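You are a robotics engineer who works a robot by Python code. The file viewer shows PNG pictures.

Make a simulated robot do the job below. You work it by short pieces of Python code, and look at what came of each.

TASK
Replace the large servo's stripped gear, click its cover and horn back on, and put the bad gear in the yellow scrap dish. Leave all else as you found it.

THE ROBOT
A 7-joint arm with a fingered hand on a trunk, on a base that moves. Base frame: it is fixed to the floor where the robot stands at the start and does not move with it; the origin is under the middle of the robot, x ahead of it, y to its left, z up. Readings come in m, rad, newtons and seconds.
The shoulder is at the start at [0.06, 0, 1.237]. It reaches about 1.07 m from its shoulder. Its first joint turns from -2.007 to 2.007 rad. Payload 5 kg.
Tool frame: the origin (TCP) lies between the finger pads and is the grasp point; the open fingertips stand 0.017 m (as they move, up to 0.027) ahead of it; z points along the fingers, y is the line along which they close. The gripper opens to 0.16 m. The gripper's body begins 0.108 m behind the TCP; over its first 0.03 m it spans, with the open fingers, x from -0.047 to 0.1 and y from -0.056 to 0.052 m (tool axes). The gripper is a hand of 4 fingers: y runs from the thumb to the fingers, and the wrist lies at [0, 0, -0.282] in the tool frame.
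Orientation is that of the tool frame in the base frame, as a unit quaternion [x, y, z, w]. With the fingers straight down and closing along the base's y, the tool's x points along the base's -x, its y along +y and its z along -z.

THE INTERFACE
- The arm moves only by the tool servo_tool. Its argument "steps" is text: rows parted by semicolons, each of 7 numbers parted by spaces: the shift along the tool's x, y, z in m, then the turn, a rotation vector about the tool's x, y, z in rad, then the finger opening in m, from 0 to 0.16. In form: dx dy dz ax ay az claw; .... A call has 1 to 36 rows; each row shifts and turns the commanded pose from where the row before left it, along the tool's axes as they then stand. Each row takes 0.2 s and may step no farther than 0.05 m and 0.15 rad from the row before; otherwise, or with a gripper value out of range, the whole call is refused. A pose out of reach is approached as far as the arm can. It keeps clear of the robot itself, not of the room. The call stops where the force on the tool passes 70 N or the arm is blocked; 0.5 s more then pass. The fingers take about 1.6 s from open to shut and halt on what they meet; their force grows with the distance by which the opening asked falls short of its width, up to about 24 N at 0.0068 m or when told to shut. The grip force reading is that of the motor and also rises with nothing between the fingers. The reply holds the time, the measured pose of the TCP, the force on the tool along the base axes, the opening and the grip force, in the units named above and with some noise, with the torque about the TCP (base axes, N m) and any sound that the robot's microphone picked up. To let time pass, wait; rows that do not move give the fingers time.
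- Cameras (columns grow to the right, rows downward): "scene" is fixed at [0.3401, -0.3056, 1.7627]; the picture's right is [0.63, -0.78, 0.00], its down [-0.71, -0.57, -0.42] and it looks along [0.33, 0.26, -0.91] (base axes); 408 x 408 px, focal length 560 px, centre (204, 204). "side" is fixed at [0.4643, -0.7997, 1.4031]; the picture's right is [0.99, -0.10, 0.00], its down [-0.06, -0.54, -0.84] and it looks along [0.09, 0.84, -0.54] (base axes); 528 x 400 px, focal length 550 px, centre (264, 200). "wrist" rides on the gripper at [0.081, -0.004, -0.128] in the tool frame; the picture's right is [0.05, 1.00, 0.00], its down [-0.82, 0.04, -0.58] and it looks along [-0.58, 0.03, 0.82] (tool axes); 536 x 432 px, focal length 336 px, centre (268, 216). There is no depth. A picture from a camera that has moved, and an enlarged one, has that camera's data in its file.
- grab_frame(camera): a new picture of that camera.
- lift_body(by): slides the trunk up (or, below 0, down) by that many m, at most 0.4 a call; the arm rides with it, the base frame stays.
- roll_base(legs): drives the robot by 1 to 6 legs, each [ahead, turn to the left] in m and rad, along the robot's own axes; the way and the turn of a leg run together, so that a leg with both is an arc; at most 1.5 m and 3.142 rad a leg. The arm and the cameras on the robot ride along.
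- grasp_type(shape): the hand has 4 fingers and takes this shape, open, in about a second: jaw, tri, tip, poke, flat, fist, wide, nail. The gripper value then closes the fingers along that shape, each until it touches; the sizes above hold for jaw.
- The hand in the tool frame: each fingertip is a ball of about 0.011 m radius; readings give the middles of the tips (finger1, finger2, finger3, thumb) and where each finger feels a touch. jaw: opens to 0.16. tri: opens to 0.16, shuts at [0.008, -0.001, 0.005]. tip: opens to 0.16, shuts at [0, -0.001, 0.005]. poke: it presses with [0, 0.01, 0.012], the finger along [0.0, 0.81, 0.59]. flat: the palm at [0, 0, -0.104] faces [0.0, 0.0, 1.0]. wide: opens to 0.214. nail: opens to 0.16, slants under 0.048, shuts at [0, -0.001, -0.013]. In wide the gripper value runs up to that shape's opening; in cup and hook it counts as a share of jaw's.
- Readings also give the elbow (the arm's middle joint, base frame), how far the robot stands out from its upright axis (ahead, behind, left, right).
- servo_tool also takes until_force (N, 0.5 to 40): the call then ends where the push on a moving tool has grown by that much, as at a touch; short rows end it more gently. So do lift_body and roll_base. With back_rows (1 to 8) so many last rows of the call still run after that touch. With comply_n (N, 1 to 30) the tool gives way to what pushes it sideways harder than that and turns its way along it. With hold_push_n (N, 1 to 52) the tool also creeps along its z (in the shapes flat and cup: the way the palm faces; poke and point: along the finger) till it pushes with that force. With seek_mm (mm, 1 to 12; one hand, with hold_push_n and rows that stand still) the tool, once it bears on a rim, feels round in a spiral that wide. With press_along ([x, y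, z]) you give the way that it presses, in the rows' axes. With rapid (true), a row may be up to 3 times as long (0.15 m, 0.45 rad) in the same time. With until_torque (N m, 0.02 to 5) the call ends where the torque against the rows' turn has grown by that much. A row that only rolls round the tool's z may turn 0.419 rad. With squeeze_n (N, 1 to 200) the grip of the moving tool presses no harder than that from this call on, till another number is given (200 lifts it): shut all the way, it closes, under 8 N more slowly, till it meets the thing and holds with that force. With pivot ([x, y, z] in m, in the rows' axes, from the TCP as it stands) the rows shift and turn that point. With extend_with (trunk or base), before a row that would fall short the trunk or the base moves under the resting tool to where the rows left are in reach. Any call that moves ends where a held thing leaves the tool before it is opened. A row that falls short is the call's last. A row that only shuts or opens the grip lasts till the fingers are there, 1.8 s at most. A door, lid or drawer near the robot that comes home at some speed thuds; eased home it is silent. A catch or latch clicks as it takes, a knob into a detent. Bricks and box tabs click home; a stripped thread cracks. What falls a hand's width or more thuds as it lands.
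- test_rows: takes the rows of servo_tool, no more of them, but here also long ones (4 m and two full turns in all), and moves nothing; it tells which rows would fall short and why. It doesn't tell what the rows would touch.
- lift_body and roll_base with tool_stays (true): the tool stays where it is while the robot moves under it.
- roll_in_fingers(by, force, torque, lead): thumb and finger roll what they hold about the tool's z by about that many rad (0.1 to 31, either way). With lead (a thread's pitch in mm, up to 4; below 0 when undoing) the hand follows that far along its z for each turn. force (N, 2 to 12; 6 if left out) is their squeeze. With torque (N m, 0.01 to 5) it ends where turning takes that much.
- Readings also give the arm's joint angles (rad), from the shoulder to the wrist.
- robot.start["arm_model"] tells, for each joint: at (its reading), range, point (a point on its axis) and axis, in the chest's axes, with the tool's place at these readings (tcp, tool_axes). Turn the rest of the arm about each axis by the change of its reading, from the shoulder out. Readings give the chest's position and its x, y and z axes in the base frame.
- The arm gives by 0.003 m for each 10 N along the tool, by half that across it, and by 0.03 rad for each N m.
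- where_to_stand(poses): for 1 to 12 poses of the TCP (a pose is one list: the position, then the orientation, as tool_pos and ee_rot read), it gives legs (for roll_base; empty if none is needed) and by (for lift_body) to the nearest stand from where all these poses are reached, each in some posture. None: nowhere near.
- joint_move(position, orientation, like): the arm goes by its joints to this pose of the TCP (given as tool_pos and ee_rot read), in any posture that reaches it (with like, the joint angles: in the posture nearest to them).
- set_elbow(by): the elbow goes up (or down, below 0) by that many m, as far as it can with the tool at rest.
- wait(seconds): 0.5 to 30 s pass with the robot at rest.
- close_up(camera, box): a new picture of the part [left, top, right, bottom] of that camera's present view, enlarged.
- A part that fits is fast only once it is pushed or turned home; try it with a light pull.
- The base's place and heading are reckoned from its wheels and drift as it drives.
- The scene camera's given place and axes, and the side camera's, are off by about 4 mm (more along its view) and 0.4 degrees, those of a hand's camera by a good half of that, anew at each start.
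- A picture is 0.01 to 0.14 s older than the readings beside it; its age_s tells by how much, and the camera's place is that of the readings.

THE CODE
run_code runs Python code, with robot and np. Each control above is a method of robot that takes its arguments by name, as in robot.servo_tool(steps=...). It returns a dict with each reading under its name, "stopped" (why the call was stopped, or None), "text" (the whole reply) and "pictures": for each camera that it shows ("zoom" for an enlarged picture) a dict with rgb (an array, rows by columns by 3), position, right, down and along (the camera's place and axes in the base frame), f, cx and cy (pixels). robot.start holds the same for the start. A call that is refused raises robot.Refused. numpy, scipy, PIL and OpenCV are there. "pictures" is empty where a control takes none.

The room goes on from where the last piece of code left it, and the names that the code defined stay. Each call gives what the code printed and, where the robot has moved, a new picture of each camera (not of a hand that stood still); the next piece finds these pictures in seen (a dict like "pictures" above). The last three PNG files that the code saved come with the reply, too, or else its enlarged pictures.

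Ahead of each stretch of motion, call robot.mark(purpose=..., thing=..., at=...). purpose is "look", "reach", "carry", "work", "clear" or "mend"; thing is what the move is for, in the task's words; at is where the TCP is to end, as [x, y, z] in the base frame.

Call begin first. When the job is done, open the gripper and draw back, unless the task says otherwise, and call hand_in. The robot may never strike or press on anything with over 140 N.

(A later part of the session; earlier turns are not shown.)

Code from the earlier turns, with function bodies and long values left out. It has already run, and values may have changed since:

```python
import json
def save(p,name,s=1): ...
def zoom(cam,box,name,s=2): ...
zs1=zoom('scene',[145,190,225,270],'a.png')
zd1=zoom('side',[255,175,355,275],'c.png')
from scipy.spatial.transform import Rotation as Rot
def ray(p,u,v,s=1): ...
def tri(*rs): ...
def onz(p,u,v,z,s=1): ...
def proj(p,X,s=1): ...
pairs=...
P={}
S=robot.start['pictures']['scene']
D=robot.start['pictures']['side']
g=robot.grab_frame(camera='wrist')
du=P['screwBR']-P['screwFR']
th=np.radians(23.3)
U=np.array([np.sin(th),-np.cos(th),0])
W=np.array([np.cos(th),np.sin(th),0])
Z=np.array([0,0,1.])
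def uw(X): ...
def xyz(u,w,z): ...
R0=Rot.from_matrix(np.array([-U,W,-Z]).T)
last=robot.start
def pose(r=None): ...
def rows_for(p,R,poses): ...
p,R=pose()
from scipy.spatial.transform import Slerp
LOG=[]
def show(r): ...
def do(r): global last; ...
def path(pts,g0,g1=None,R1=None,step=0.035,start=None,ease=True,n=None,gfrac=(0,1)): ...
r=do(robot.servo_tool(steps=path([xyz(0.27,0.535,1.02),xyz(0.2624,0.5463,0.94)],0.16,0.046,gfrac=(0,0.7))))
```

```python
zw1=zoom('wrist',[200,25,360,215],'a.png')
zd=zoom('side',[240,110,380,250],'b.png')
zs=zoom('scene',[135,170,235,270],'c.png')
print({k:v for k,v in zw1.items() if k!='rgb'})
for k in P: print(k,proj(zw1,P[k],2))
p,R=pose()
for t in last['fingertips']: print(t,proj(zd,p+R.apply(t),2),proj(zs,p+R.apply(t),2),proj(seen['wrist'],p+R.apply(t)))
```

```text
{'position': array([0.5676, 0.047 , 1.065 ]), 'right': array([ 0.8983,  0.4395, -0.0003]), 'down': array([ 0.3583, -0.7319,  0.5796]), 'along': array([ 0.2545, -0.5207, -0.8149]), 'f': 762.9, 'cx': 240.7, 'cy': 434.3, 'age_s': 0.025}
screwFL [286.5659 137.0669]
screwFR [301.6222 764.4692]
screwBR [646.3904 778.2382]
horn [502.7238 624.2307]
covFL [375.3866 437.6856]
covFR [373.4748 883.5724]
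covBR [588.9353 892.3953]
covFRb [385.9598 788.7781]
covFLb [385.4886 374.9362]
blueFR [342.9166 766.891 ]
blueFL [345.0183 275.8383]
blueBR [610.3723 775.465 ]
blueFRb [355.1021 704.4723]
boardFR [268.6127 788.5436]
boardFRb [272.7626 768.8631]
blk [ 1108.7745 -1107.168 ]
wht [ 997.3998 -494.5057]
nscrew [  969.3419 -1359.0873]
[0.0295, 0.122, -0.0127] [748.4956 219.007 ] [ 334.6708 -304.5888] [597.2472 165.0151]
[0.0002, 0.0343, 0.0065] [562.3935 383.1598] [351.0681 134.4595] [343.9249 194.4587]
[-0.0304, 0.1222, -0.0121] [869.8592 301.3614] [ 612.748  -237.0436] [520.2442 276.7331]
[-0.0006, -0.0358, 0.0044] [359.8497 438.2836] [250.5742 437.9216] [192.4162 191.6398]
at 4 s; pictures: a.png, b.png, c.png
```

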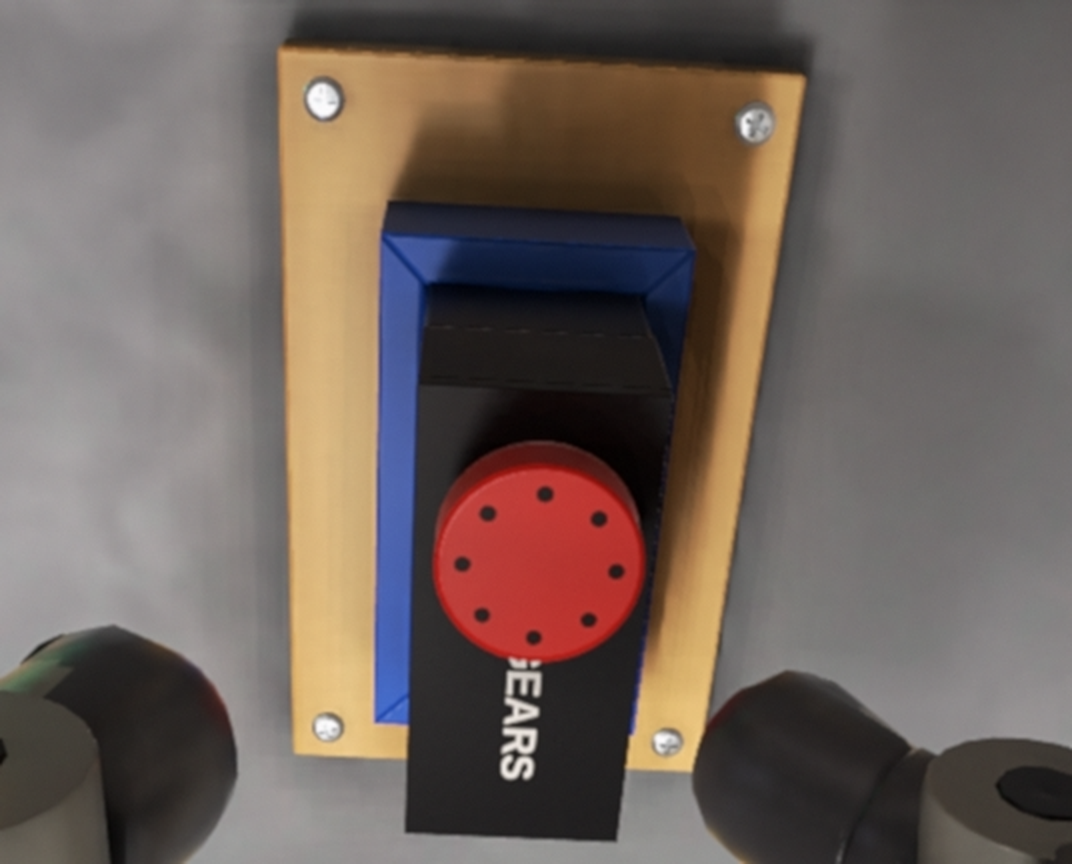

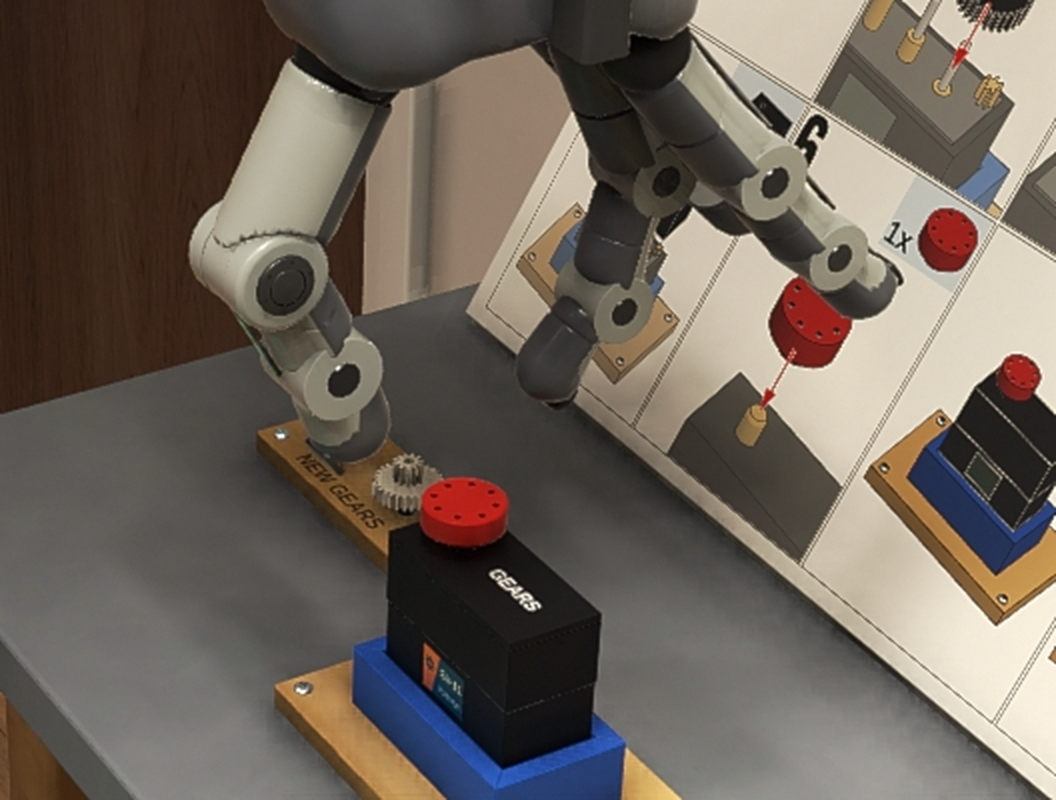

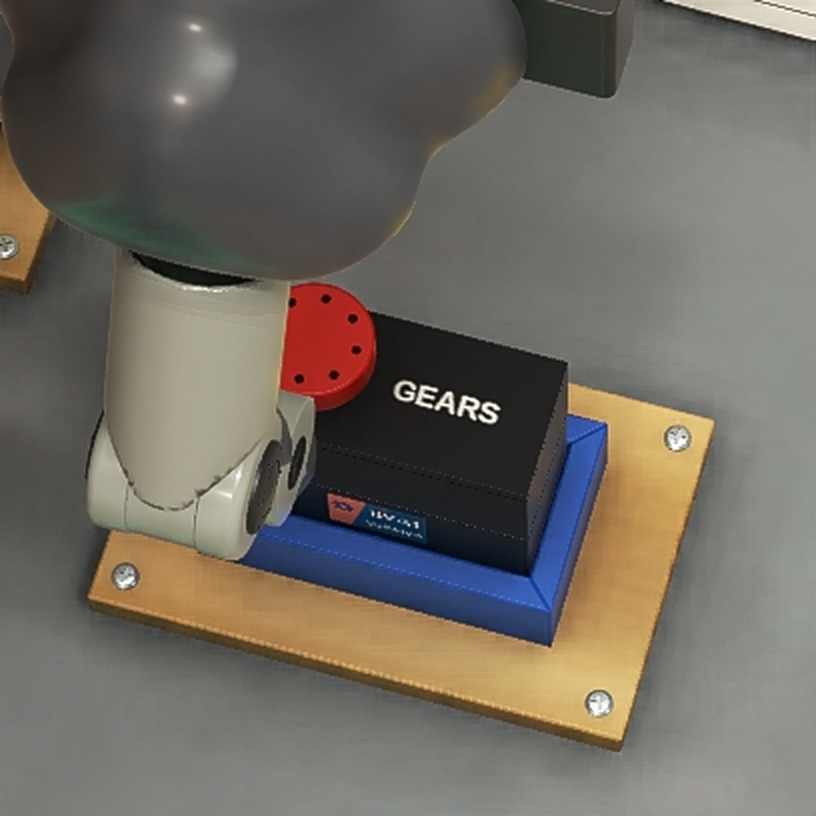

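```python
from scipy.optimize import least_squares
OBS=[]  # (cam, pic, name, u, v, scale, sigma_px)
FIX={}
def add(cam,pic,d,s=2,sig=1.5):
    meta={k:v for k,v in pic.items() if k!='rgb'}
    for k,(a,b) in d.items(): OBS.append((cam,meta,k,a,b,s,sig))
for k,(z,a,b) in pairs.items():
    add('scene',z,{k:a},sig=2); add('side',zd1,{k:b},sig=2)
add('scene',zs1,{'screwBL':(166,192),'covBL':(227,151),'boardFL':(8,545),'boardBL':(142,154),'boardBR':(791,321)},sig=2)
add('side',zd1,{'boardFL':(214,441),'boardBR':(816,637)},sig=2.5)
add('wrist',zw1,{'screwFL':(324,99),'screwBL':(755,122),'screwFR':(327,726),'screwBR':(667,742),'horn':(539.3,566.8),
 'covFL':(419,383),'covBL':(673,391),'covFR':(406,831),'covBR':(617,841),'blueFL':(382,234),'blueFR':(375,721),'covFLb':(425,325)},sig=2)
p,R=pose()
ft=last['fingertips']
FIX['f2a']=p+R.apply(ft[1]);FIX['tha']=p+R.apply(ft[3]);FIX['f3a']=p+R.apply(ft[2])
add('side',zd,{'f2a':(551,368),'tha':(352,425),'f3a':(863,286)},sig=4)
add('wrist',zw1,{'f2a':(809,778),'tha':(121,752)},sig=9)
LEVEL=[['screwFL','screwFR','screwBR','screwBL'],['covFL','covFR','covBR','covBL'],['blueFL','blueFR','blueBR'],['boardFL','boardFR','boardBL','boardBR']]
CORR={c:np.zeros(6) for c in ['scene','side','wrist']}
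def cor(cam,pic,c=None):
    c=CORR[cam] if c is None else c
    M=np.array([pic['right'],pic['down'],pic['along']]).T
    M2=M@Rot.from_rotvec(c[3:]).as_matrix()
    q=dict(pic); q.update(position=np.array(pic['position'])+M@c[:3],right=M2[:,0],down=M2[:,1],along=M2[:,2]); return q
PT=dict(P)
def solve(verbose=True):
    names=sorted({o[2] for o in OBS if o[2] not in FIX})
    for n in names:
        if n not in PT:
            rs=[ray(cor(o[0],o[1]),o[3],o[4],o[5]) for o in OBS if o[2]==n]
            PT[n]=tri(*rs)[0] if len(rs)>1 else rs[0][0]+rs[0][1]*(0.85-rs[0][0][2])/rs[0][1][2]
    cams=['scene','side','wrist']
    pics=sorted({tuple(np.round(o[1]['position'],5)) for o in OBS if o[0]=='wrist'})
    x0=np.r_[np.concatenate([CORR[c] for c in cams]),np.concatenate([PT[n] for n in names]),np.zeros(6*len(pics))]
    sg={'scene':[.003,.003,.006]+[.005]*3,'side':[.003,.003,.006]+[.005]*3,'wrist':[.002,.002,.003]+[.003]*3}
    def f(x,detail=False):
        C={c:x[6*i:6*i+6] for i,c in enumerate(cams)}
        X={n:x[18+3*i:21+3*i] for i,n in enumerate(names)};X.update(FIX)
        E=x[18+3*len(names):].reshape(-1,6)
        r=[];cache={}
        for o in OBS:
            if id(o[1]) not in cache:
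                c=C[o[0]]
                if o[0]=='wrist': c=c+E[pics.index(tuple(np.round(o[1]['position'],5)))]
                cache[id(o[1])]=cor(o[0],o[1],c)
            e=(proj(cache[id(o[1])],X[o[2]],o[5])-[o[3],o[4]])/o[6]
            if detail and np.abs(e).max()>2: print('res',o[0],o[2],e*o[6])
            r+=list(e)
        for c in cams: r+=list(C[c]/sg[c])
        r+=list((E/np.array([.0002]*3+[.0007]*3)).ravel())
        for L in LEVEL:
            zz=np.array([X[n][2] for n in L if n in X]); r+=list((zz-zz.mean())/0.0002)
        for L in PLUMB:
            q=np.array([X[n][:2] for n in L if n in X]); r+=list(((q-q.mean(0))/0.0001).ravel())
        return np.array(r)
    s=least_squares(f,x0,x_scale=0.001)
    f(s.x,True)
    for i,c in enumerate(cams): CORR[c]=s.x[6*i:6*i+6]
    cov=np.linalg.pinv(s.jac.T@s.jac); sd=np.sqrt(np.diag(cov))
    for i,n in enumerate(names):
        PT[n]=s.x[18+3*i:21+3*i]
        if verbose: print(n,uw(PT[n]),sd[18+3*i:21+3*i])
    print(CORR,'cost',s.cost,len(s.fun)-len(s.x))
PLUMB=[]
solve()
```

```text
blk [0.1045 0.6026 0.8303] [0.0008 0.0014 0.0015]
blueBR [0.3167 0.5753 0.8306] [0.0007 0.0008 0.001 ]
blueFL [0.2347 0.5295 0.8307] [0.0006 0.0007 0.001 ]
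blueFR [0.3168 0.5289 0.8306] [0.0006 0.0007 0.001 ]
blueFRb [0.3166 0.5293 0.8094] [0.0007 0.0009 0.0013]
boardBL [0.2138 0.5925 0.8074] [0.0007 0.0009 0.0011]
boardBR [0.3374 0.5921 0.8073] [0.0007 0.0008 0.0011]
boardFL [0.2138 0.5129 0.8074] [0.0007 0.0009 0.0011]
boardFR [0.3369 0.5127 0.8074] [0.0007 0.0009 0.0011]
boardFRb [0.3371 0.5125 0.8005] [0.0007 0.0009 0.0013]
covBL [0.2415 0.5684 0.8755] [0.0006 0.0007 0.0008]
covBR [0.3095 0.5682 0.8756] [0.0006 0.0007 0.0008]
covFL [0.2419 0.5364 0.8755] [0.0005 0.0007 0.0008]
covFLb [0.2419 0.5365 0.8507] [0.0006 0.0007 0.001 ]
covFR [0.3094 0.5364 0.8756] [0.0005 0.0007 0.0008]
covFRb [0.3088 0.5369 0.8503] [0.0006 0.0008 0.0011]
horn [0.2587 0.5523 0.8915] [0.0005 0.0007 0.0008]
nscrew [0.083 0.59  0.809] [0.0008 0.0015 0.0016]
screwBL [0.2207 0.5853 0.8096] [0.0006 0.0008 0.001 ]
screwBR [0.3305 0.5849 0.8096] [0.0007 0.0008 0.001 ]
screwFL [0.2206 0.5194 0.8096] [0.0006 0.0008 0.001 ]
screwFR [0.3303 0.519  0.8096] [0.0006 0.0008 0.001 ]
wht [0.1481 0.6027 0.8297] [0.0007 0.0012 0.0014]
{'scene': array([-0.001 , -0.0012,  0.0006,  0.0014, -0.0006,  0.0002]), 'side': array([ 0.0006,  0.0013,  0.0015, -0.0034,  0.0024, -0.0022]), 'wrist': array([ 0.0014,  0.0001, -0.0011,  0.0008,  0.0008, -0.0002])} cost 8.87299857277228 66
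at 4 s; pictures: none, as the robot has not moved
```

```python
def go(u,w,z,g,via=(),g0=None,R1=None,step=0.03,n=None,gfrac=(0,1),ease=True,**kw):
    g0=g if g0 is None else g0
    return do(robot.servo_tool(steps=path([xyz(*v) for v in via]+[xyz(u,w,z)],g0,g,R1=R1,step=step,n=n,gfrac=gfrac,ease=ease),**kw))
robot.mark(purpose='reach',thing='horn',at=list(xyz(0.2587,0.5531,0.8925)))
go(0.2587,0.5531,0.8925,0.036,via=[(0.2587,0.5531,0.915)],g0=0.046,n=5)
def wz(name='a.png',box=(198,125,338,265)):
    return zoom('wrist',list(box),name)
zw=wz()
zd=zoom('side',[262,165,342,245],'b.png')
print(proj(cor('wrist',zw),PT['horn'],2))
```

```text
t 5.8 uw [0.2594 0.5527 0.8938] rot(uwz) [-0.0061  0.0056 -0.0024] F(uwz) [0.39 0.16 0.4 ] M [-0.005  0.013 -0.02 ] gap 0.0349 gf 0.1 stop None
    fingertips: [[0.0297, 0.1235, -0.0136], [0.0, 0.0284, 0.0064], [-0.0298, 0.1241, -0.0147], [-0.0002, -0.031, 0.0033]]
    joints allow a turn about the tool's z of: [4.887, -2.967]
[521.816  427.2034]
at 6 s; pictures: scene, wrist, side, a.png, b.png
```

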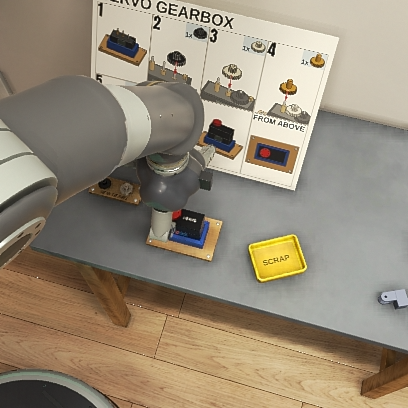

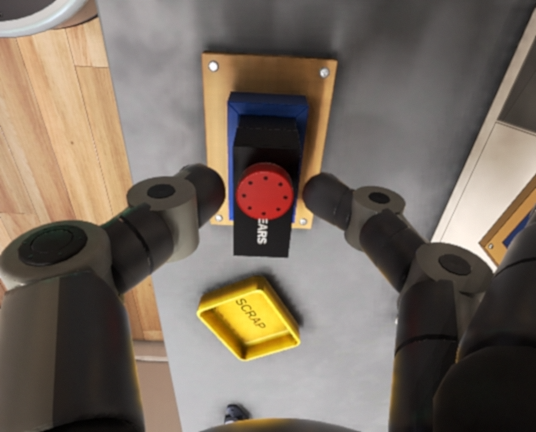

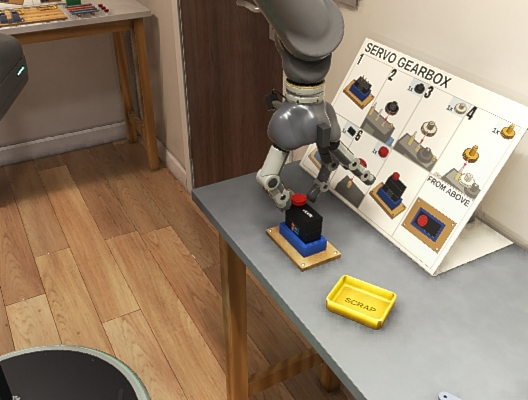

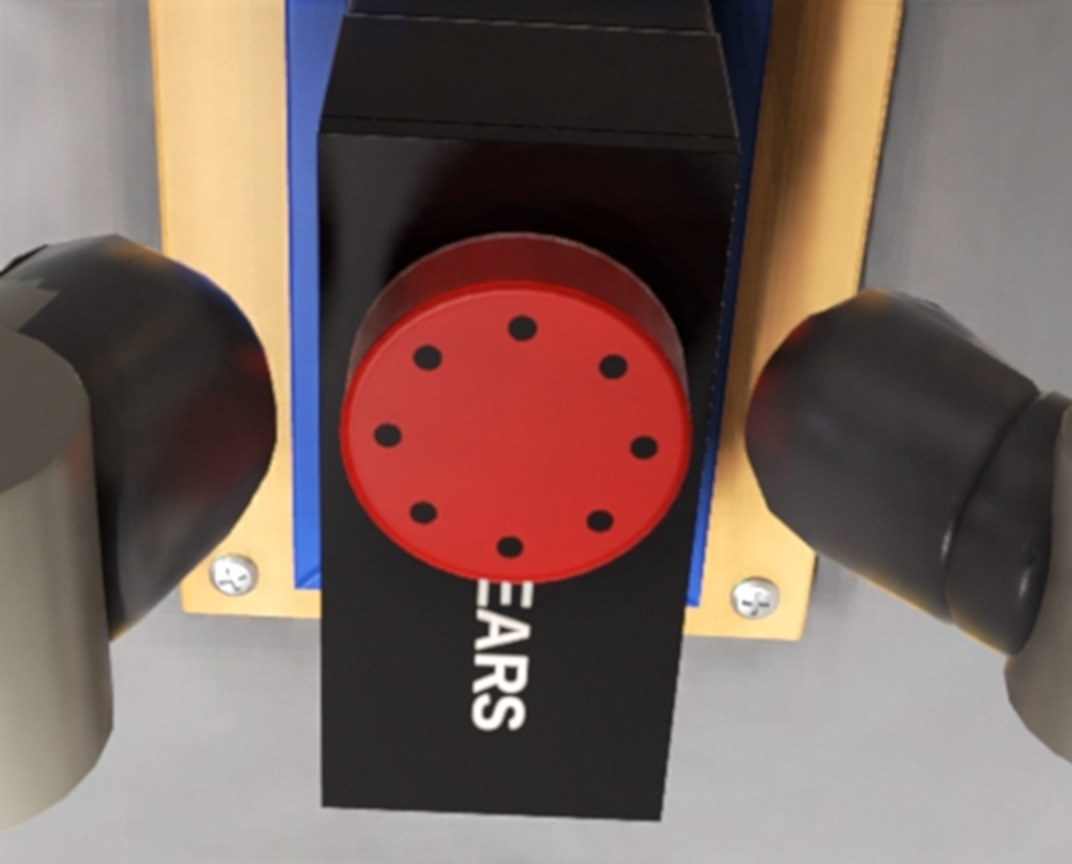

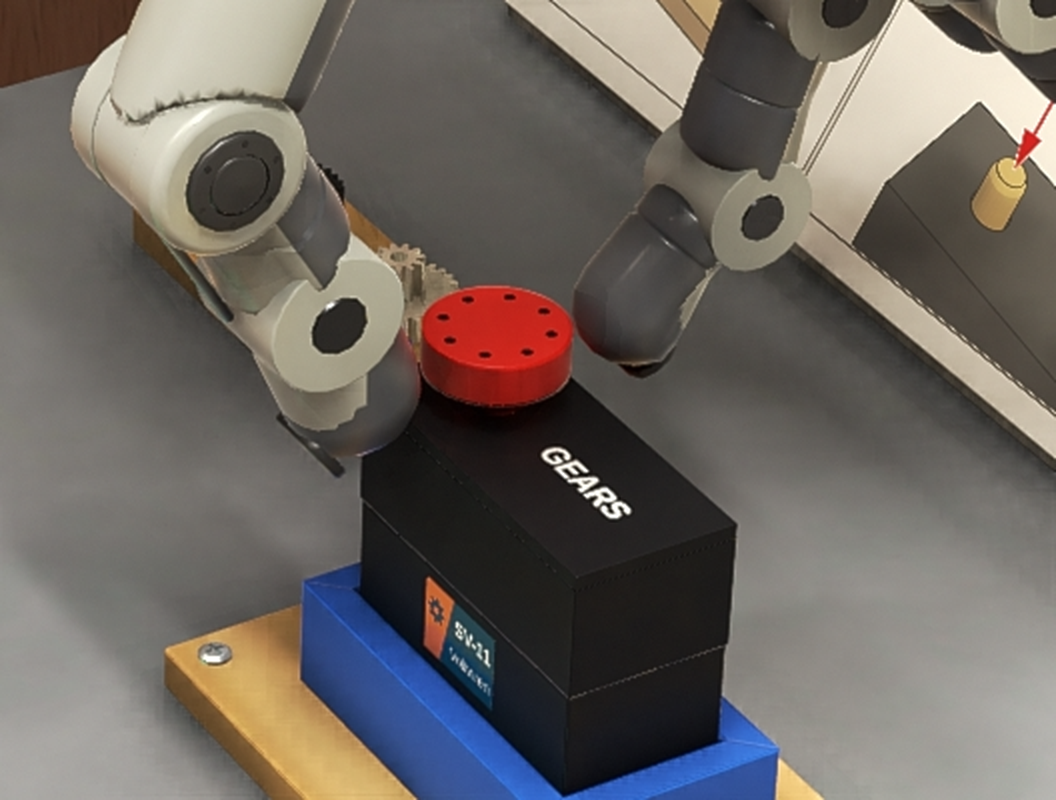

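```python
add('wrist',zw,{'screwFR':(233,574),'screwBR':(755,597),'horn':(515.8,441.3),'covFL':(319,134),'covBL':(741,153),'covFR':(322,805),'covBR':(661,821),'blueFR':(295,588),'boardFR':(184,613),'boardBR':(801,639)},sig=2.5)
solve()
import re
def tips_at(step):
    t=robot.test_rows(steps=step)['text']
    m=re.search(r'base frame\): (\[\[.*\]\])',t)
    return np.array(json.loads(m.group(1))) if m else t
p,R=pose()
print(tips_at('0 0 0 0 0 0 0.036'))
print(p+R.apply(last['fingertips']))
print(tips_at('0 0 -2 0 0 0 0.036'))
print(p+R.apply(np.array(last['fingertips'])+[0,0,-2]))
print(tips_at('2 0 0 0 0 0 0.036'))
print(p+R.apply(np.array(last['fingertips'])+[2,0,0]))
print(last['ee_rot'],last['tool_pos'])
```

```text
blk [0.1055 0.6022 0.8311] [0.0007 0.0013 0.0015]
blueBR [0.3169 0.5751 0.8313] [0.0006 0.0008 0.0009]
blueFL [0.2352 0.5294 0.8314] [0.0006 0.0007 0.0009]
blueFR [0.317  0.5289 0.8313] [0.0006 0.0007 0.0009]
blueFRb [0.3169 0.5291 0.8104] [0.0007 0.0009 0.0012]
boardBL [0.2145 0.5918 0.809 ] [0.0007 0.0009 0.001 ]
boardBR [0.3378 0.5914 0.8089] [0.0007 0.0008 0.001 ]
boardFL [0.2147 0.5126 0.809 ] [0.0007 0.0008 0.001 ]
boardFR [0.3375 0.5123 0.8091] [0.0006 0.0008 0.001 ]
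boardFRb [0.3373 0.5123 0.8015] [0.0007 0.0009 0.0012]
covBL [0.2421 0.5682 0.876 ] [0.0005 0.0007 0.0008]
covBR [0.3097 0.568  0.8761] [0.0005 0.0007 0.0008]
covFL [0.2423 0.5364 0.876 ] [0.0005 0.0007 0.0008]
covFLb [0.2422 0.5364 0.8512] [0.0006 0.0007 0.0009]
covFR [0.3095 0.5362 0.876 ] [0.0005 0.0007 0.0008]
covFRb [0.3091 0.5368 0.8511] [0.0006 0.0008 0.0011]
horn [0.2589 0.5522 0.8918] [0.0005 0.0006 0.0008]
nscrew [0.084  0.5896 0.8099] [0.0008 0.0014 0.0016]
screwBL [0.2213 0.585  0.8104] [0.0006 0.0008 0.001 ]
screwBR [0.3307 0.5846 0.8103] [0.0006 0.0007 0.001 ]
screwFL [0.2212 0.5194 0.8104] [0.0006 0.0007 0.001 ]
screwFR [0.3305 0.5189 0.8104] [0.0006 0.0008 0.001 ]
wht [0.1489 0.6023 0.8305] [0.0007 0.0011 0.0014]
{'scene': array([-0.0018, -0.0014,  0.0026,  0.001 ,  0.0005,  0.0002]), 'side': array([ 0.0008,  0.0015,  0.0045, -0.003 ,  0.0025, -0.0023]), 'wrist': array([ 0.0016, -0.0004, -0.0004, -0.0008,  0.0001, -0.0004])} cost 17.09190345876685 86
[[ 0.713  0.057  0.908]
 [ 0.637 -0.008  0.888]
 [ 0.737  0.002  0.908]
 [ 0.583 -0.032  0.89 ]]
[[ 0.7122  0.0562  0.9068]
 [ 0.6363 -0.0084  0.8872]
 [ 0.7361  0.0018  0.9076]
 [ 0.5818 -0.032   0.8907]]
Traceback (most recent call last):
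  File "code11", line 12, in <module>
    print(tips_at('0 0 -2 0 0 0 0.036'))
          ~~~~~~~^^^^^^^^^^^^^^^^^^^^^^
  File "code11", line 6, in tips_at
    t=robot.test_rows(steps=step)['text']
      ~~~~~~~~~~~~~~~^^^^^^^^^^^^
Refused: -2.0 is not a number from -1.5 to 1.5
at 6 s; pictures: scene, wrist, side
```

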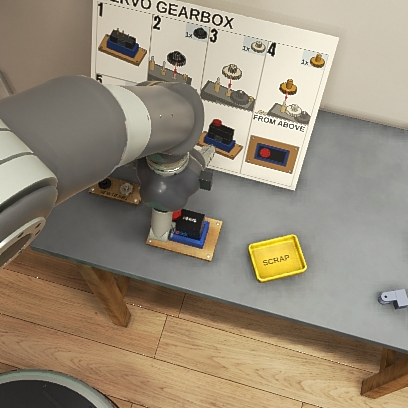

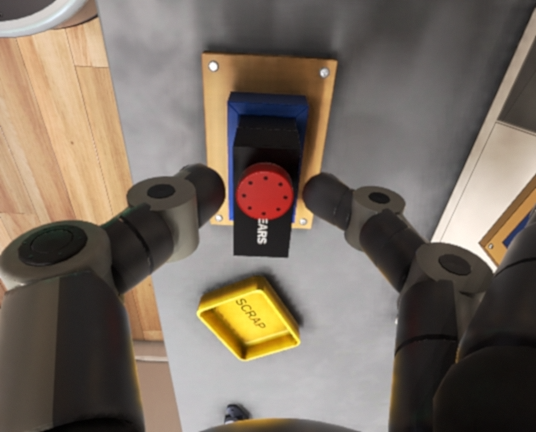

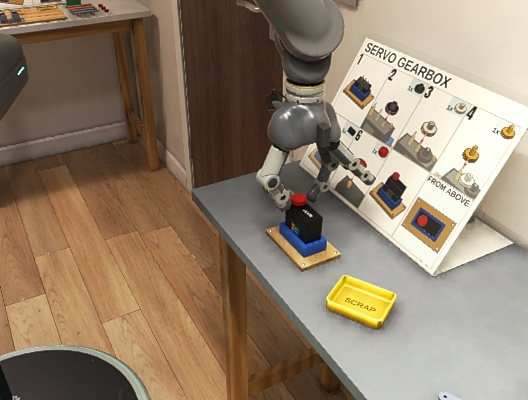

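```python
p,R=pose()
for d in ([0,0,-1.4],[1.4,0,0],[0,0,0],[0,0,0]):
    print(tips_at('%f %f %f 0 0 0 0.036'%tuple(d)))
    print(p+R.apply(np.array(last['fingertips'])+d))
print(last['ee_rot'],last['tool_pos'])
```

```text
[[ 0.716  0.053  2.308]
 [ 0.64  -0.012  2.288]
 [ 0.74  -0.002  2.308]
 [ 0.586 -0.036  2.29 ]]
[[ 0.7231  0.0524  2.3068]
 [ 0.6471 -0.0122  2.2872]
 [ 0.747  -0.0021  2.3075]
 [ 0.5926 -0.0358  2.2906]]
[[0.157 1.342 0.913]
 [0.081 1.277 0.893]
 [0.181 1.287 0.912]
 [0.027 1.253 0.895]]
[[0.1616 1.3434 0.9146]
 [0.0857 1.2788 0.895 ]
 [0.1855 1.2889 0.9154]
 [0.0312 1.2552 0.8985]]
[[ 0.713  0.057  0.908]
 [ 0.637 -0.008  0.888]
 [ 0.737  0.002  0.908]
 [ 0.583 -0.032  0.89 ]]
[[ 0.7122  0.0562  0.9068]
 [ 0.6363 -0.0084  0.8872]
 [ 0.7361  0.0018  0.9076]
 [ 0.5818 -0.032   0.8907]]
[[ 0.713  0.057  0.908]
 [ 0.637 -0.008  0.888]
 [ 0.737  0.002  0.908]
 [ 0.583 -0.032  0.89 ]]
[[ 0.7122  0.0562  0.9068]
 [ 0.6363 -0.0084  0.8872]
 [ 0.7361  0.0018  0.9076]
 [ 0.5818 -0.032   0.8907]]
[0.551, 0.835, -0.001, -0.004] [0.6102, -0.0196, 0.8938]
at 6 s; pictures: scene, wrist, side
```

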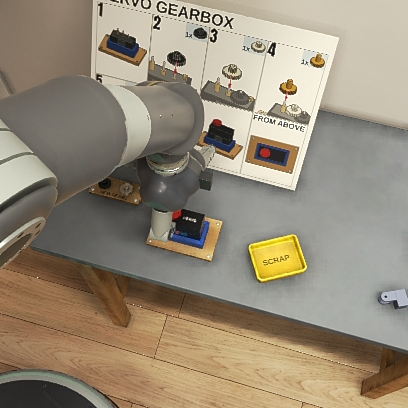

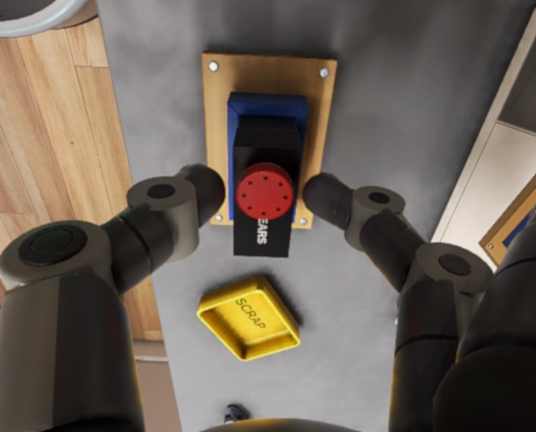

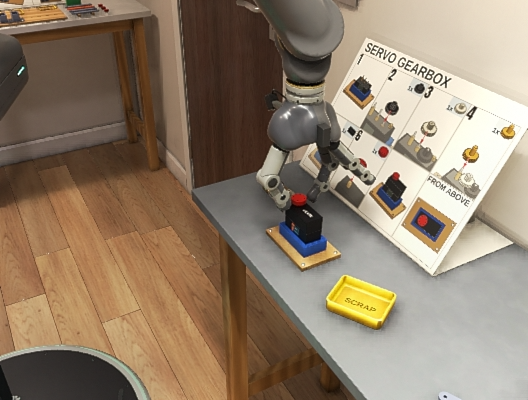

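```python
import time
def cmd_pose(N=10):
    rng=np.random.default_rng(1)
    p,R=pose(); D=[]
    base=[([0,0,-1.4],[0,0,0]),([1.4,0,0],[0,0,0]),([0,1.4,0],[0,0,0]),([0,0,0],[0,0,0]),([0,0,0],[0,0,3.1]),([0,0,0],[3.1,0,0]),([0,0,0],[0,3.1,0]),([-1.4,0,0],[0,0,0]),([0,0,-.01],[0,0,0]),([0,0,0],[0,0,-3.1])]
    for d,a in base[:N]:
        d=np.array(d)+rng.uniform(-.001,.001,3)
        t=tips_at('%.6f %.6f %.6f %f %f %f 0.05'%(*d,*a))
        if not isinstance(t,str): D.append((d,Rot.from_rotvec(a),t))
    def f(x):
        Q=Rot.from_rotvec(x[3:6])*R; T=x[6:].reshape(4,3)
        return np.concatenate([(x[:3]+Q.apply(d+a.apply(T))-t).ravel() for d,a,t in D])*1000
    s=least_squares(f,np.r_[p,0,0,0,np.array(last['fingertips']).ravel()])
    global TIPS
    TIPS=s.x[6:].reshape(4,3)
    return s.x[:3],Rot.from_rotvec(s.x[3:6])*R,np.std(s.fun)
t0=time.time();cp,cR,e=cmd_pose();print(time.time()-t0,uw(cp),uw((cR*R0.inv()).as_rotvec()),e,TIPS)
```

```text
5.74370002746582 [0.2597 0.554  0.8938] [-0.0006  0.0034  0.0016] 0.25809368119093873 [[ 0.03    0.124  -0.0142]
 [-0.      0.028   0.0059]
 [-0.0299  0.1238 -0.0141]
 [ 0.0001 -0.0311  0.0038]]
at 6 s; pictures: scene, wrist, side
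```

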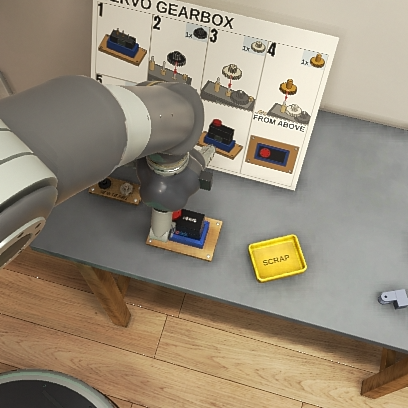

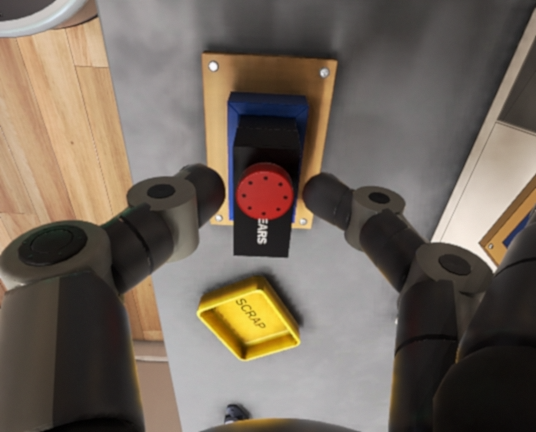

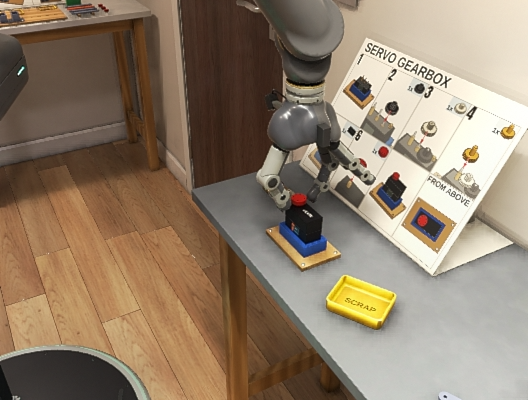

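```python
CMD=[cp,cR]
def sync():
    p,R,e=cmd_pose(); CMD[:]=[p,R]; print('cmd',uw(p),np.round(uw((R*R0.inv()).as_rotvec()),4),round(e,2)); return p,R
def go(u,w,z,g,via=(),g0=None,R1=None,step=0.03,n=None,gfrac=(0,1),ease=True,tail='',**kw):
    g0=g if g0 is None else g0
    s=path([xyz(*v) for v in via]+[xyz(u,w,z)],g0,g,R1=R1,step=step,n=n,gfrac=gfrac,ease=ease,start=tuple(CMD))
    r=do(robot.servo_tool(steps=s+tail,**kw))
    CMD[:]=[xyz(u,w,z),R1 or R0]
    if r['stopped'] or any(k in kw for k in ('hold_push_n','comply_n')): sync()
    return r
def still(g,n=1,**kw):
    r=do(robot.servo_tool(steps='; '.join(['0 0 0 0 0 0 %.4f'%g]*n),**kw))
    if r['stopped'] or any(k in kw for k in ('hold_push_n','comply_n')): sync()
    return r
robot.mark(purpose='reach',thing='horn',at=list(xyz(0.2589,0.5541,0.8922)))
go(0.2589,0.5541,0.8922,0.031,n=1,tail='; 0 0 0 0 0 0 0; 0 0 0 0 0 0 0; 0 0 0 0 0 0 0',squeeze_n=16)
zw=wz()
zd=zoom('side',[262,165,342,245],'b.png')
```

```text
t 7.3 uw [0.2578 0.5527 0.8931] rot(uwz) [-0.0022 -0.0039 -0.0024] F(uwz) [0.51 0.43 0.4 ] M [ 0.016  0.037 -0.02 ] gap 0.0227 gf 16.2 stop None
    mean force: [0.19, -0.26, 0.1]
    fingertips: [[0.0308, 0.1112, -0.003], [-0.0001, 0.0204, 0.0058], [-0.0298, 0.1066, -0.0006], [0.0003, -0.0226, 0.003]]
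    touch: [-, [0.0014, 0.0135, 0.0062], -, [0.0007, -0.013, 0.0032]]
    joints allow a turn about the tool's z of: [4.887, -2.967]
at 7 s; pictures: scene, wrist, side, a.png, b.png
```

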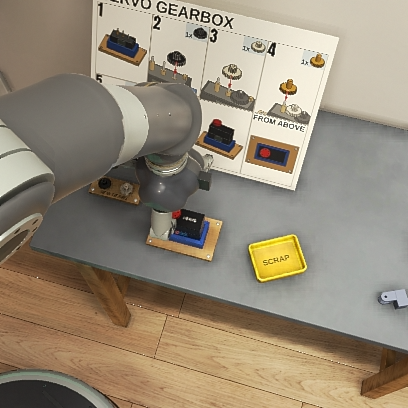

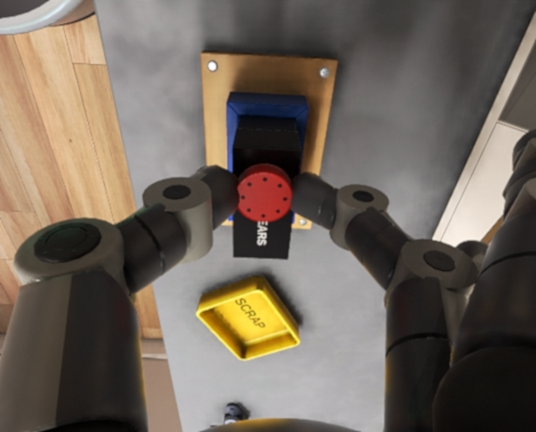

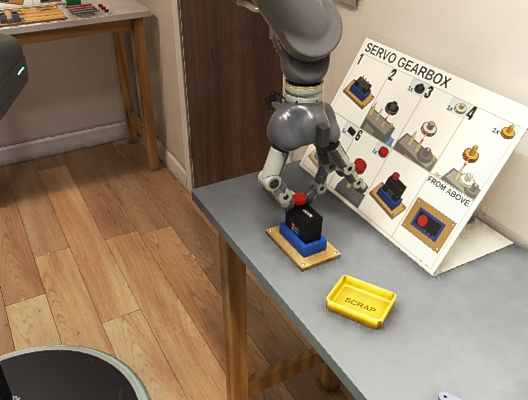

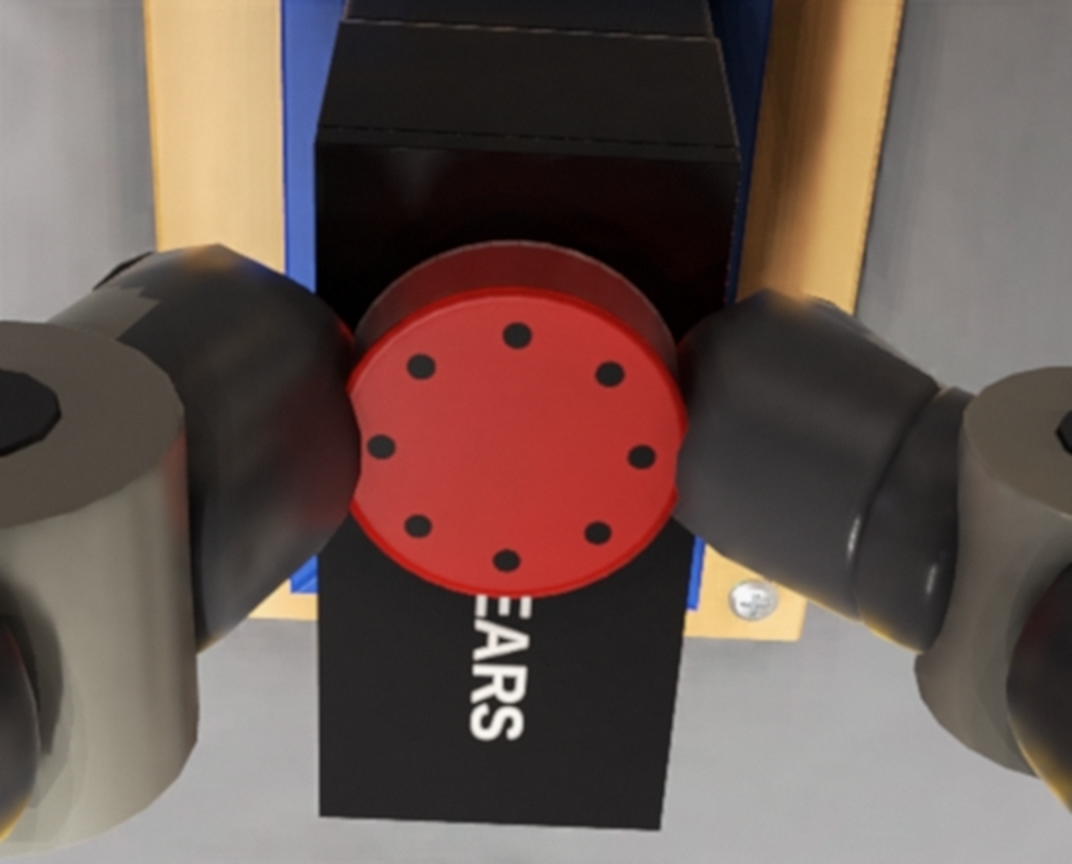

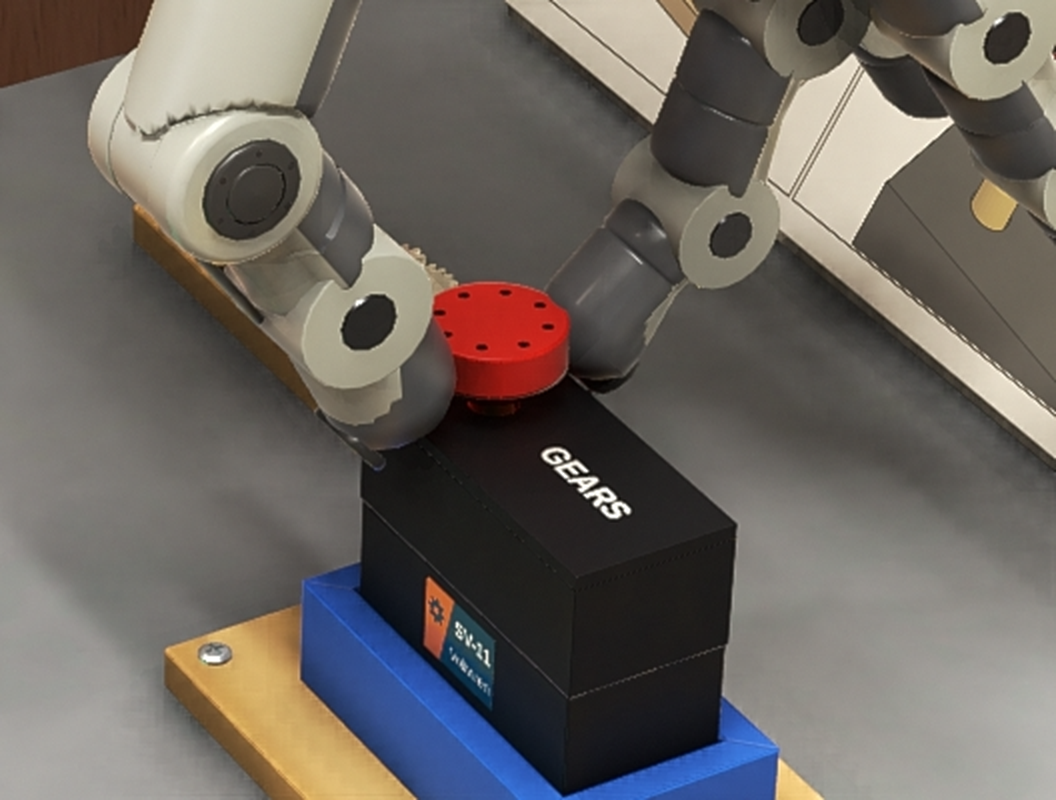

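```python
robot.mark(purpose='work',thing='horn',at=list(xyz(0.2589,0.5541,0.92)))
go(0.2589,0.5541,0.92,0.0,n=7)
zw=wz()
zd=zoom('side',[262,155,342,235],'b.png')
```

```text
t 9.1 uw [0.2596 0.5544 0.9198] rot(uwz) [-0.0022 -0.0039 -0.0024] F(uwz) [0.17 0.14 0.4 ] M [ 0.004  0.009 -0.03 ] gap 0.0227 gf 16.4 stop None
    fingertips: [[0.0295, 0.0944, 0.0041], [-0.0001, 0.0204, 0.0058], [-0.0303, 0.0985, 0.0032], [0.0003, -0.0226, 0.003]]
    touch: [-, [0.0009, 0.0127, 0.006], -, [0.0009, -0.0136, 0.0043]]
    joints allow a turn about the tool's z of: [5.061, -2.967]
    heard: pop, pop
at 9 s; pictures: scene, wrist, side, a.png, b.png
```

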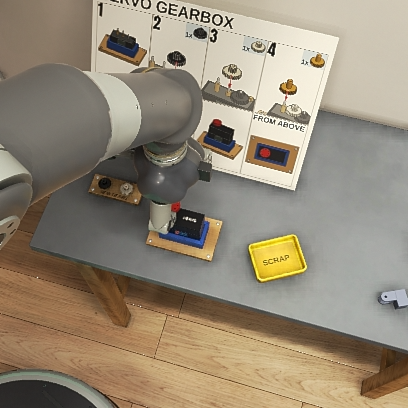

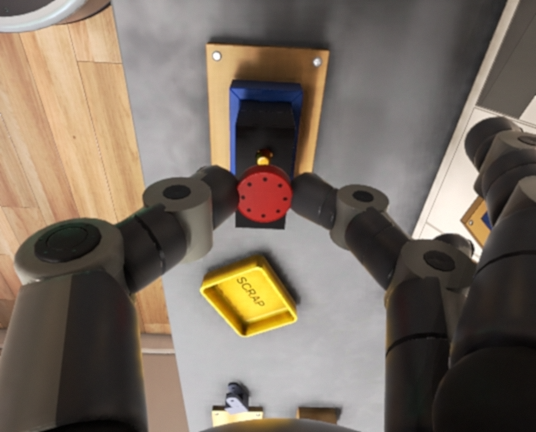

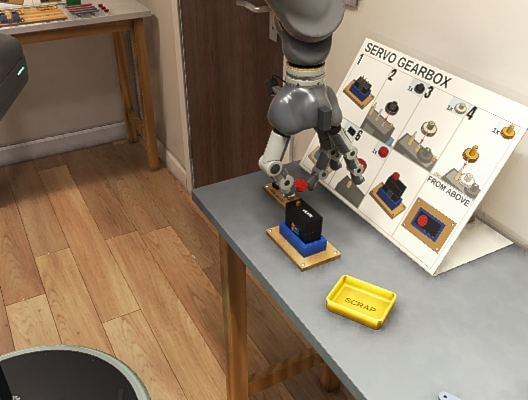

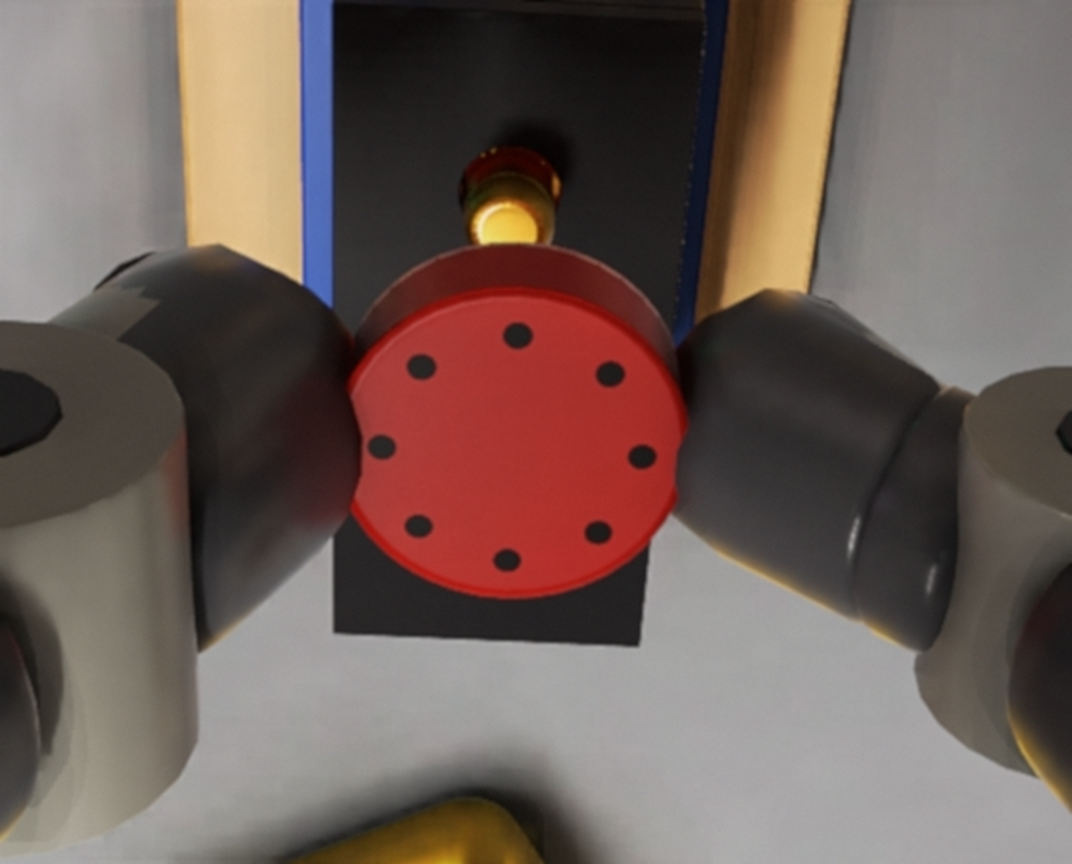

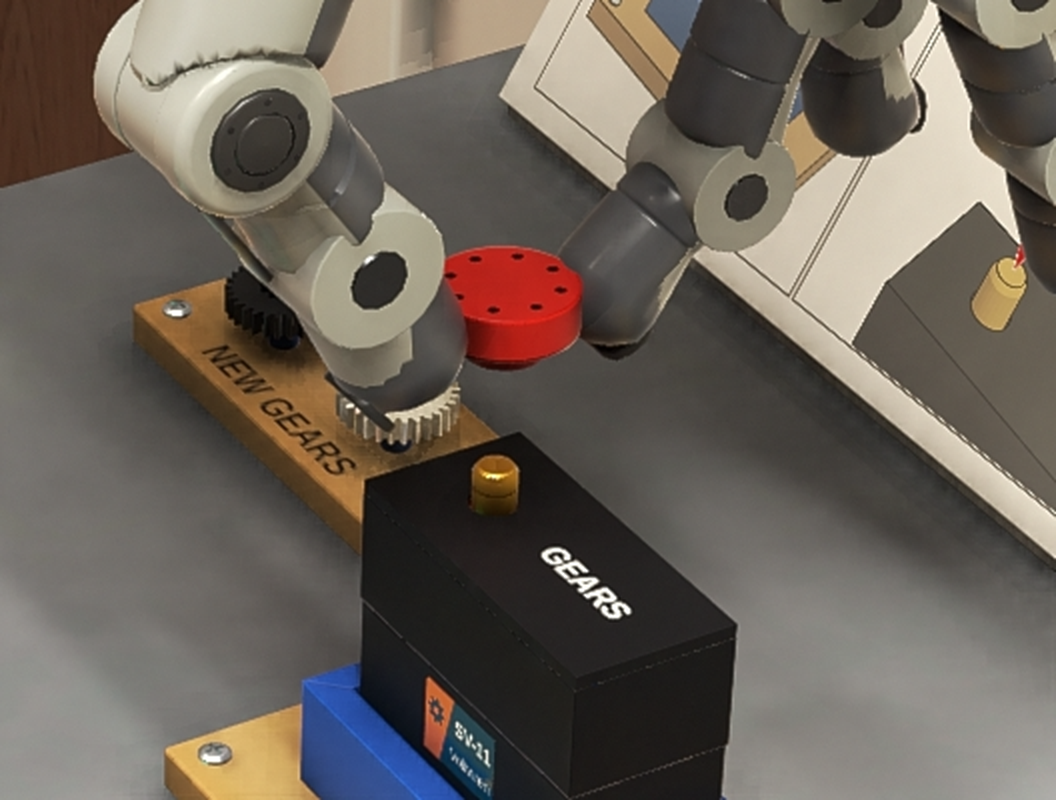

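```python
add('wrist',zw,{'covFR':(334,632),'covBR':(639,645),'shaft':(507,228)},sig=2.5)
add('side',zd,{'shaft':(495,465),'nscrew':(177,308),'covBL':(519,433),'covFL':(365,482),'covFR':(577,677),'covBR':(737,624)},sig=2.5)
HORN0=dict(zw=zw,zd=zd,r=last)
solve(False);print(uw(PT['shaft']))
Sc=cor('scene',S);Dc=cor('side',D)
for k,a,z in [('dish',(248,245),.822),('dish',(294,233),.822),('dish',(307,269),.822),('dish',(259,282),.822),('grey',(378,297),.805),('tFL',(30,246),.801),('tFR',(408,346),.801),('bBL',(89,137),.801),('bBR',(295,190),.801),('spare',(88,193),.809),('spare',(138,204),.809),('spare',(144,186),.809),('spare',(95,174),.809)]:
    print(k,uw(onz(Sc,*a,z)))
# board plane: headline and lower corners
for k,a,b in [('GEARBOX X',(228,23),(449,84)),('4',(273,78),(516,122)),('horn6',(169,122),(358,167))]:
    x,e=tri(ray(Sc,*a),ray(Dc,*b));print(k,uw(x),e)
print(robot.test_rows(steps='0 0 0 0 0 0 0')['text'])
```

```text
{'scene': array([-0.0017, -0.0015,  0.0019,  0.0009,  0.0003,  0.0002]), 'side': array([ 0.0008,  0.0017,  0.0037, -0.0028,  0.0025, -0.0021]), 'wrist': array([ 0.0015, -0.0006, -0.0005, -0.0004, -0.0001, -0.0001])} cost 22.911385481842924 101
[0.2588 0.5523 0.8837]
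dish [0.3941 0.5543 0.822 ]
dish [0.4685 0.599  0.822 ]
dish [0.5043 0.5385 0.822 ]
dish [0.4287 0.4929 0.822 ]
grey [0.6353 0.5278 0.805 ]
tFL [0.0111 0.4536 0.801 ]
tFR [0.6972 0.4582 0.801 ]
bBL [0.0333 0.7004 0.801 ]
bBR [0.4536 0.6952 0.801 ]
spare [0.0779 0.5798 0.809 ]
spare [0.1761 0.5834 0.809 ]
spare [0.1752 0.6222 0.809 ]
spare [0.0766 0.6215 0.809 ]
GEARBOX X [0.2751 0.8432 1.0451] [0.002782197471942903, 0.0027821974719430395]
4 [0.3936 0.8208 1.0113] [0.04363417614462673, 0.0436341761446268]
horn6 [0.1932 0.7334 0.87  ] [0.0017435720925684788, 0.0017435720925684758]
every row is in reach
fingertips at the last pose, as now bent (base frame): [[0.686, 0.046, 0.916], [0.63, -0.011, 0.914], [0.713, -0.007, 0.916], [0.59, -0.028, 0.917]]
at 9 s; pictures: scene, wrist, side
```

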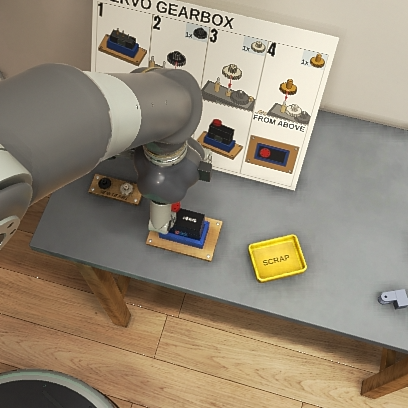

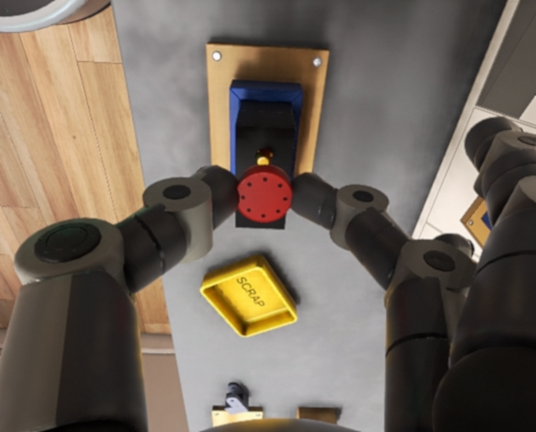

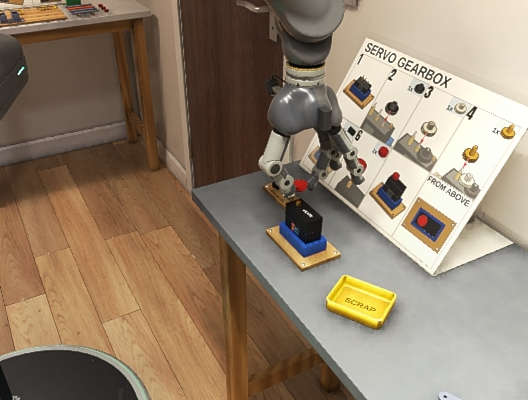

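```python
Wc=cor('wrist',robot.start['pictures']['wrist'])
for k,a,z in [('kit',(158,264),.809),('kit',(207,250),.809),('kit',(224,276),.809),('kit',(175,290),.809),('grey',(247,251),.805),('grey',(244,262),.81),('grey',(234,270),.82),('grey',(223,263),.82),('sample',(236,290),.801),('sample',(245,317),.84),('dish',(314,243),.822),('dish',(346,211),.822)]:
    print(k,uw(onz(Wc,*a,z)))
for q in [(0.59,0.5,0.801),(0.55,0.5,0.801),(0.12,0.515,0.801)]:
    print(proj(Sc,xyz(*q)),proj(Dc,xyz(*q)))
print(robot.test_rows(steps=rows_for(*CMD,[(xyz(0.59,0.50,0.817),R0,0)]))['text'])
```

```text
kit [0.8183 0.4918 0.809 ]
kit [0.7072 0.4924 0.809 ]
kit [0.7057 0.57   0.809 ]
kit [0.8239 0.5721 0.809 ]
grey [0.6352 0.5255 0.805 ]
grey [0.6503 0.5468 0.81  ]
grey [0.6737 0.5517 0.82  ]
grey [0.6866 0.5264 0.82  ]
sample [0.7031 0.626  0.801 ]
sample [0.6988 0.6736 0.84  ]
dish [0.5015 0.5375 0.822 ]
dish [0.4281 0.4859 0.822 ]
[349.0942 305.8333] [397.592  384.6405]
[326.4083 299.7869] [378.1213 363.6068]
[ 97.872  230.8204] [242.9021 208.0411]
every row is in reach
fingertips at the last pose, as now bent (base frame): [[0.767, -0.279, 0.813], [0.711, -0.336, 0.811], [0.795, -0.333, 0.813], [0.672, -0.353, 0.814]]
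at 9 s; pictures: scene, wrist, side
```

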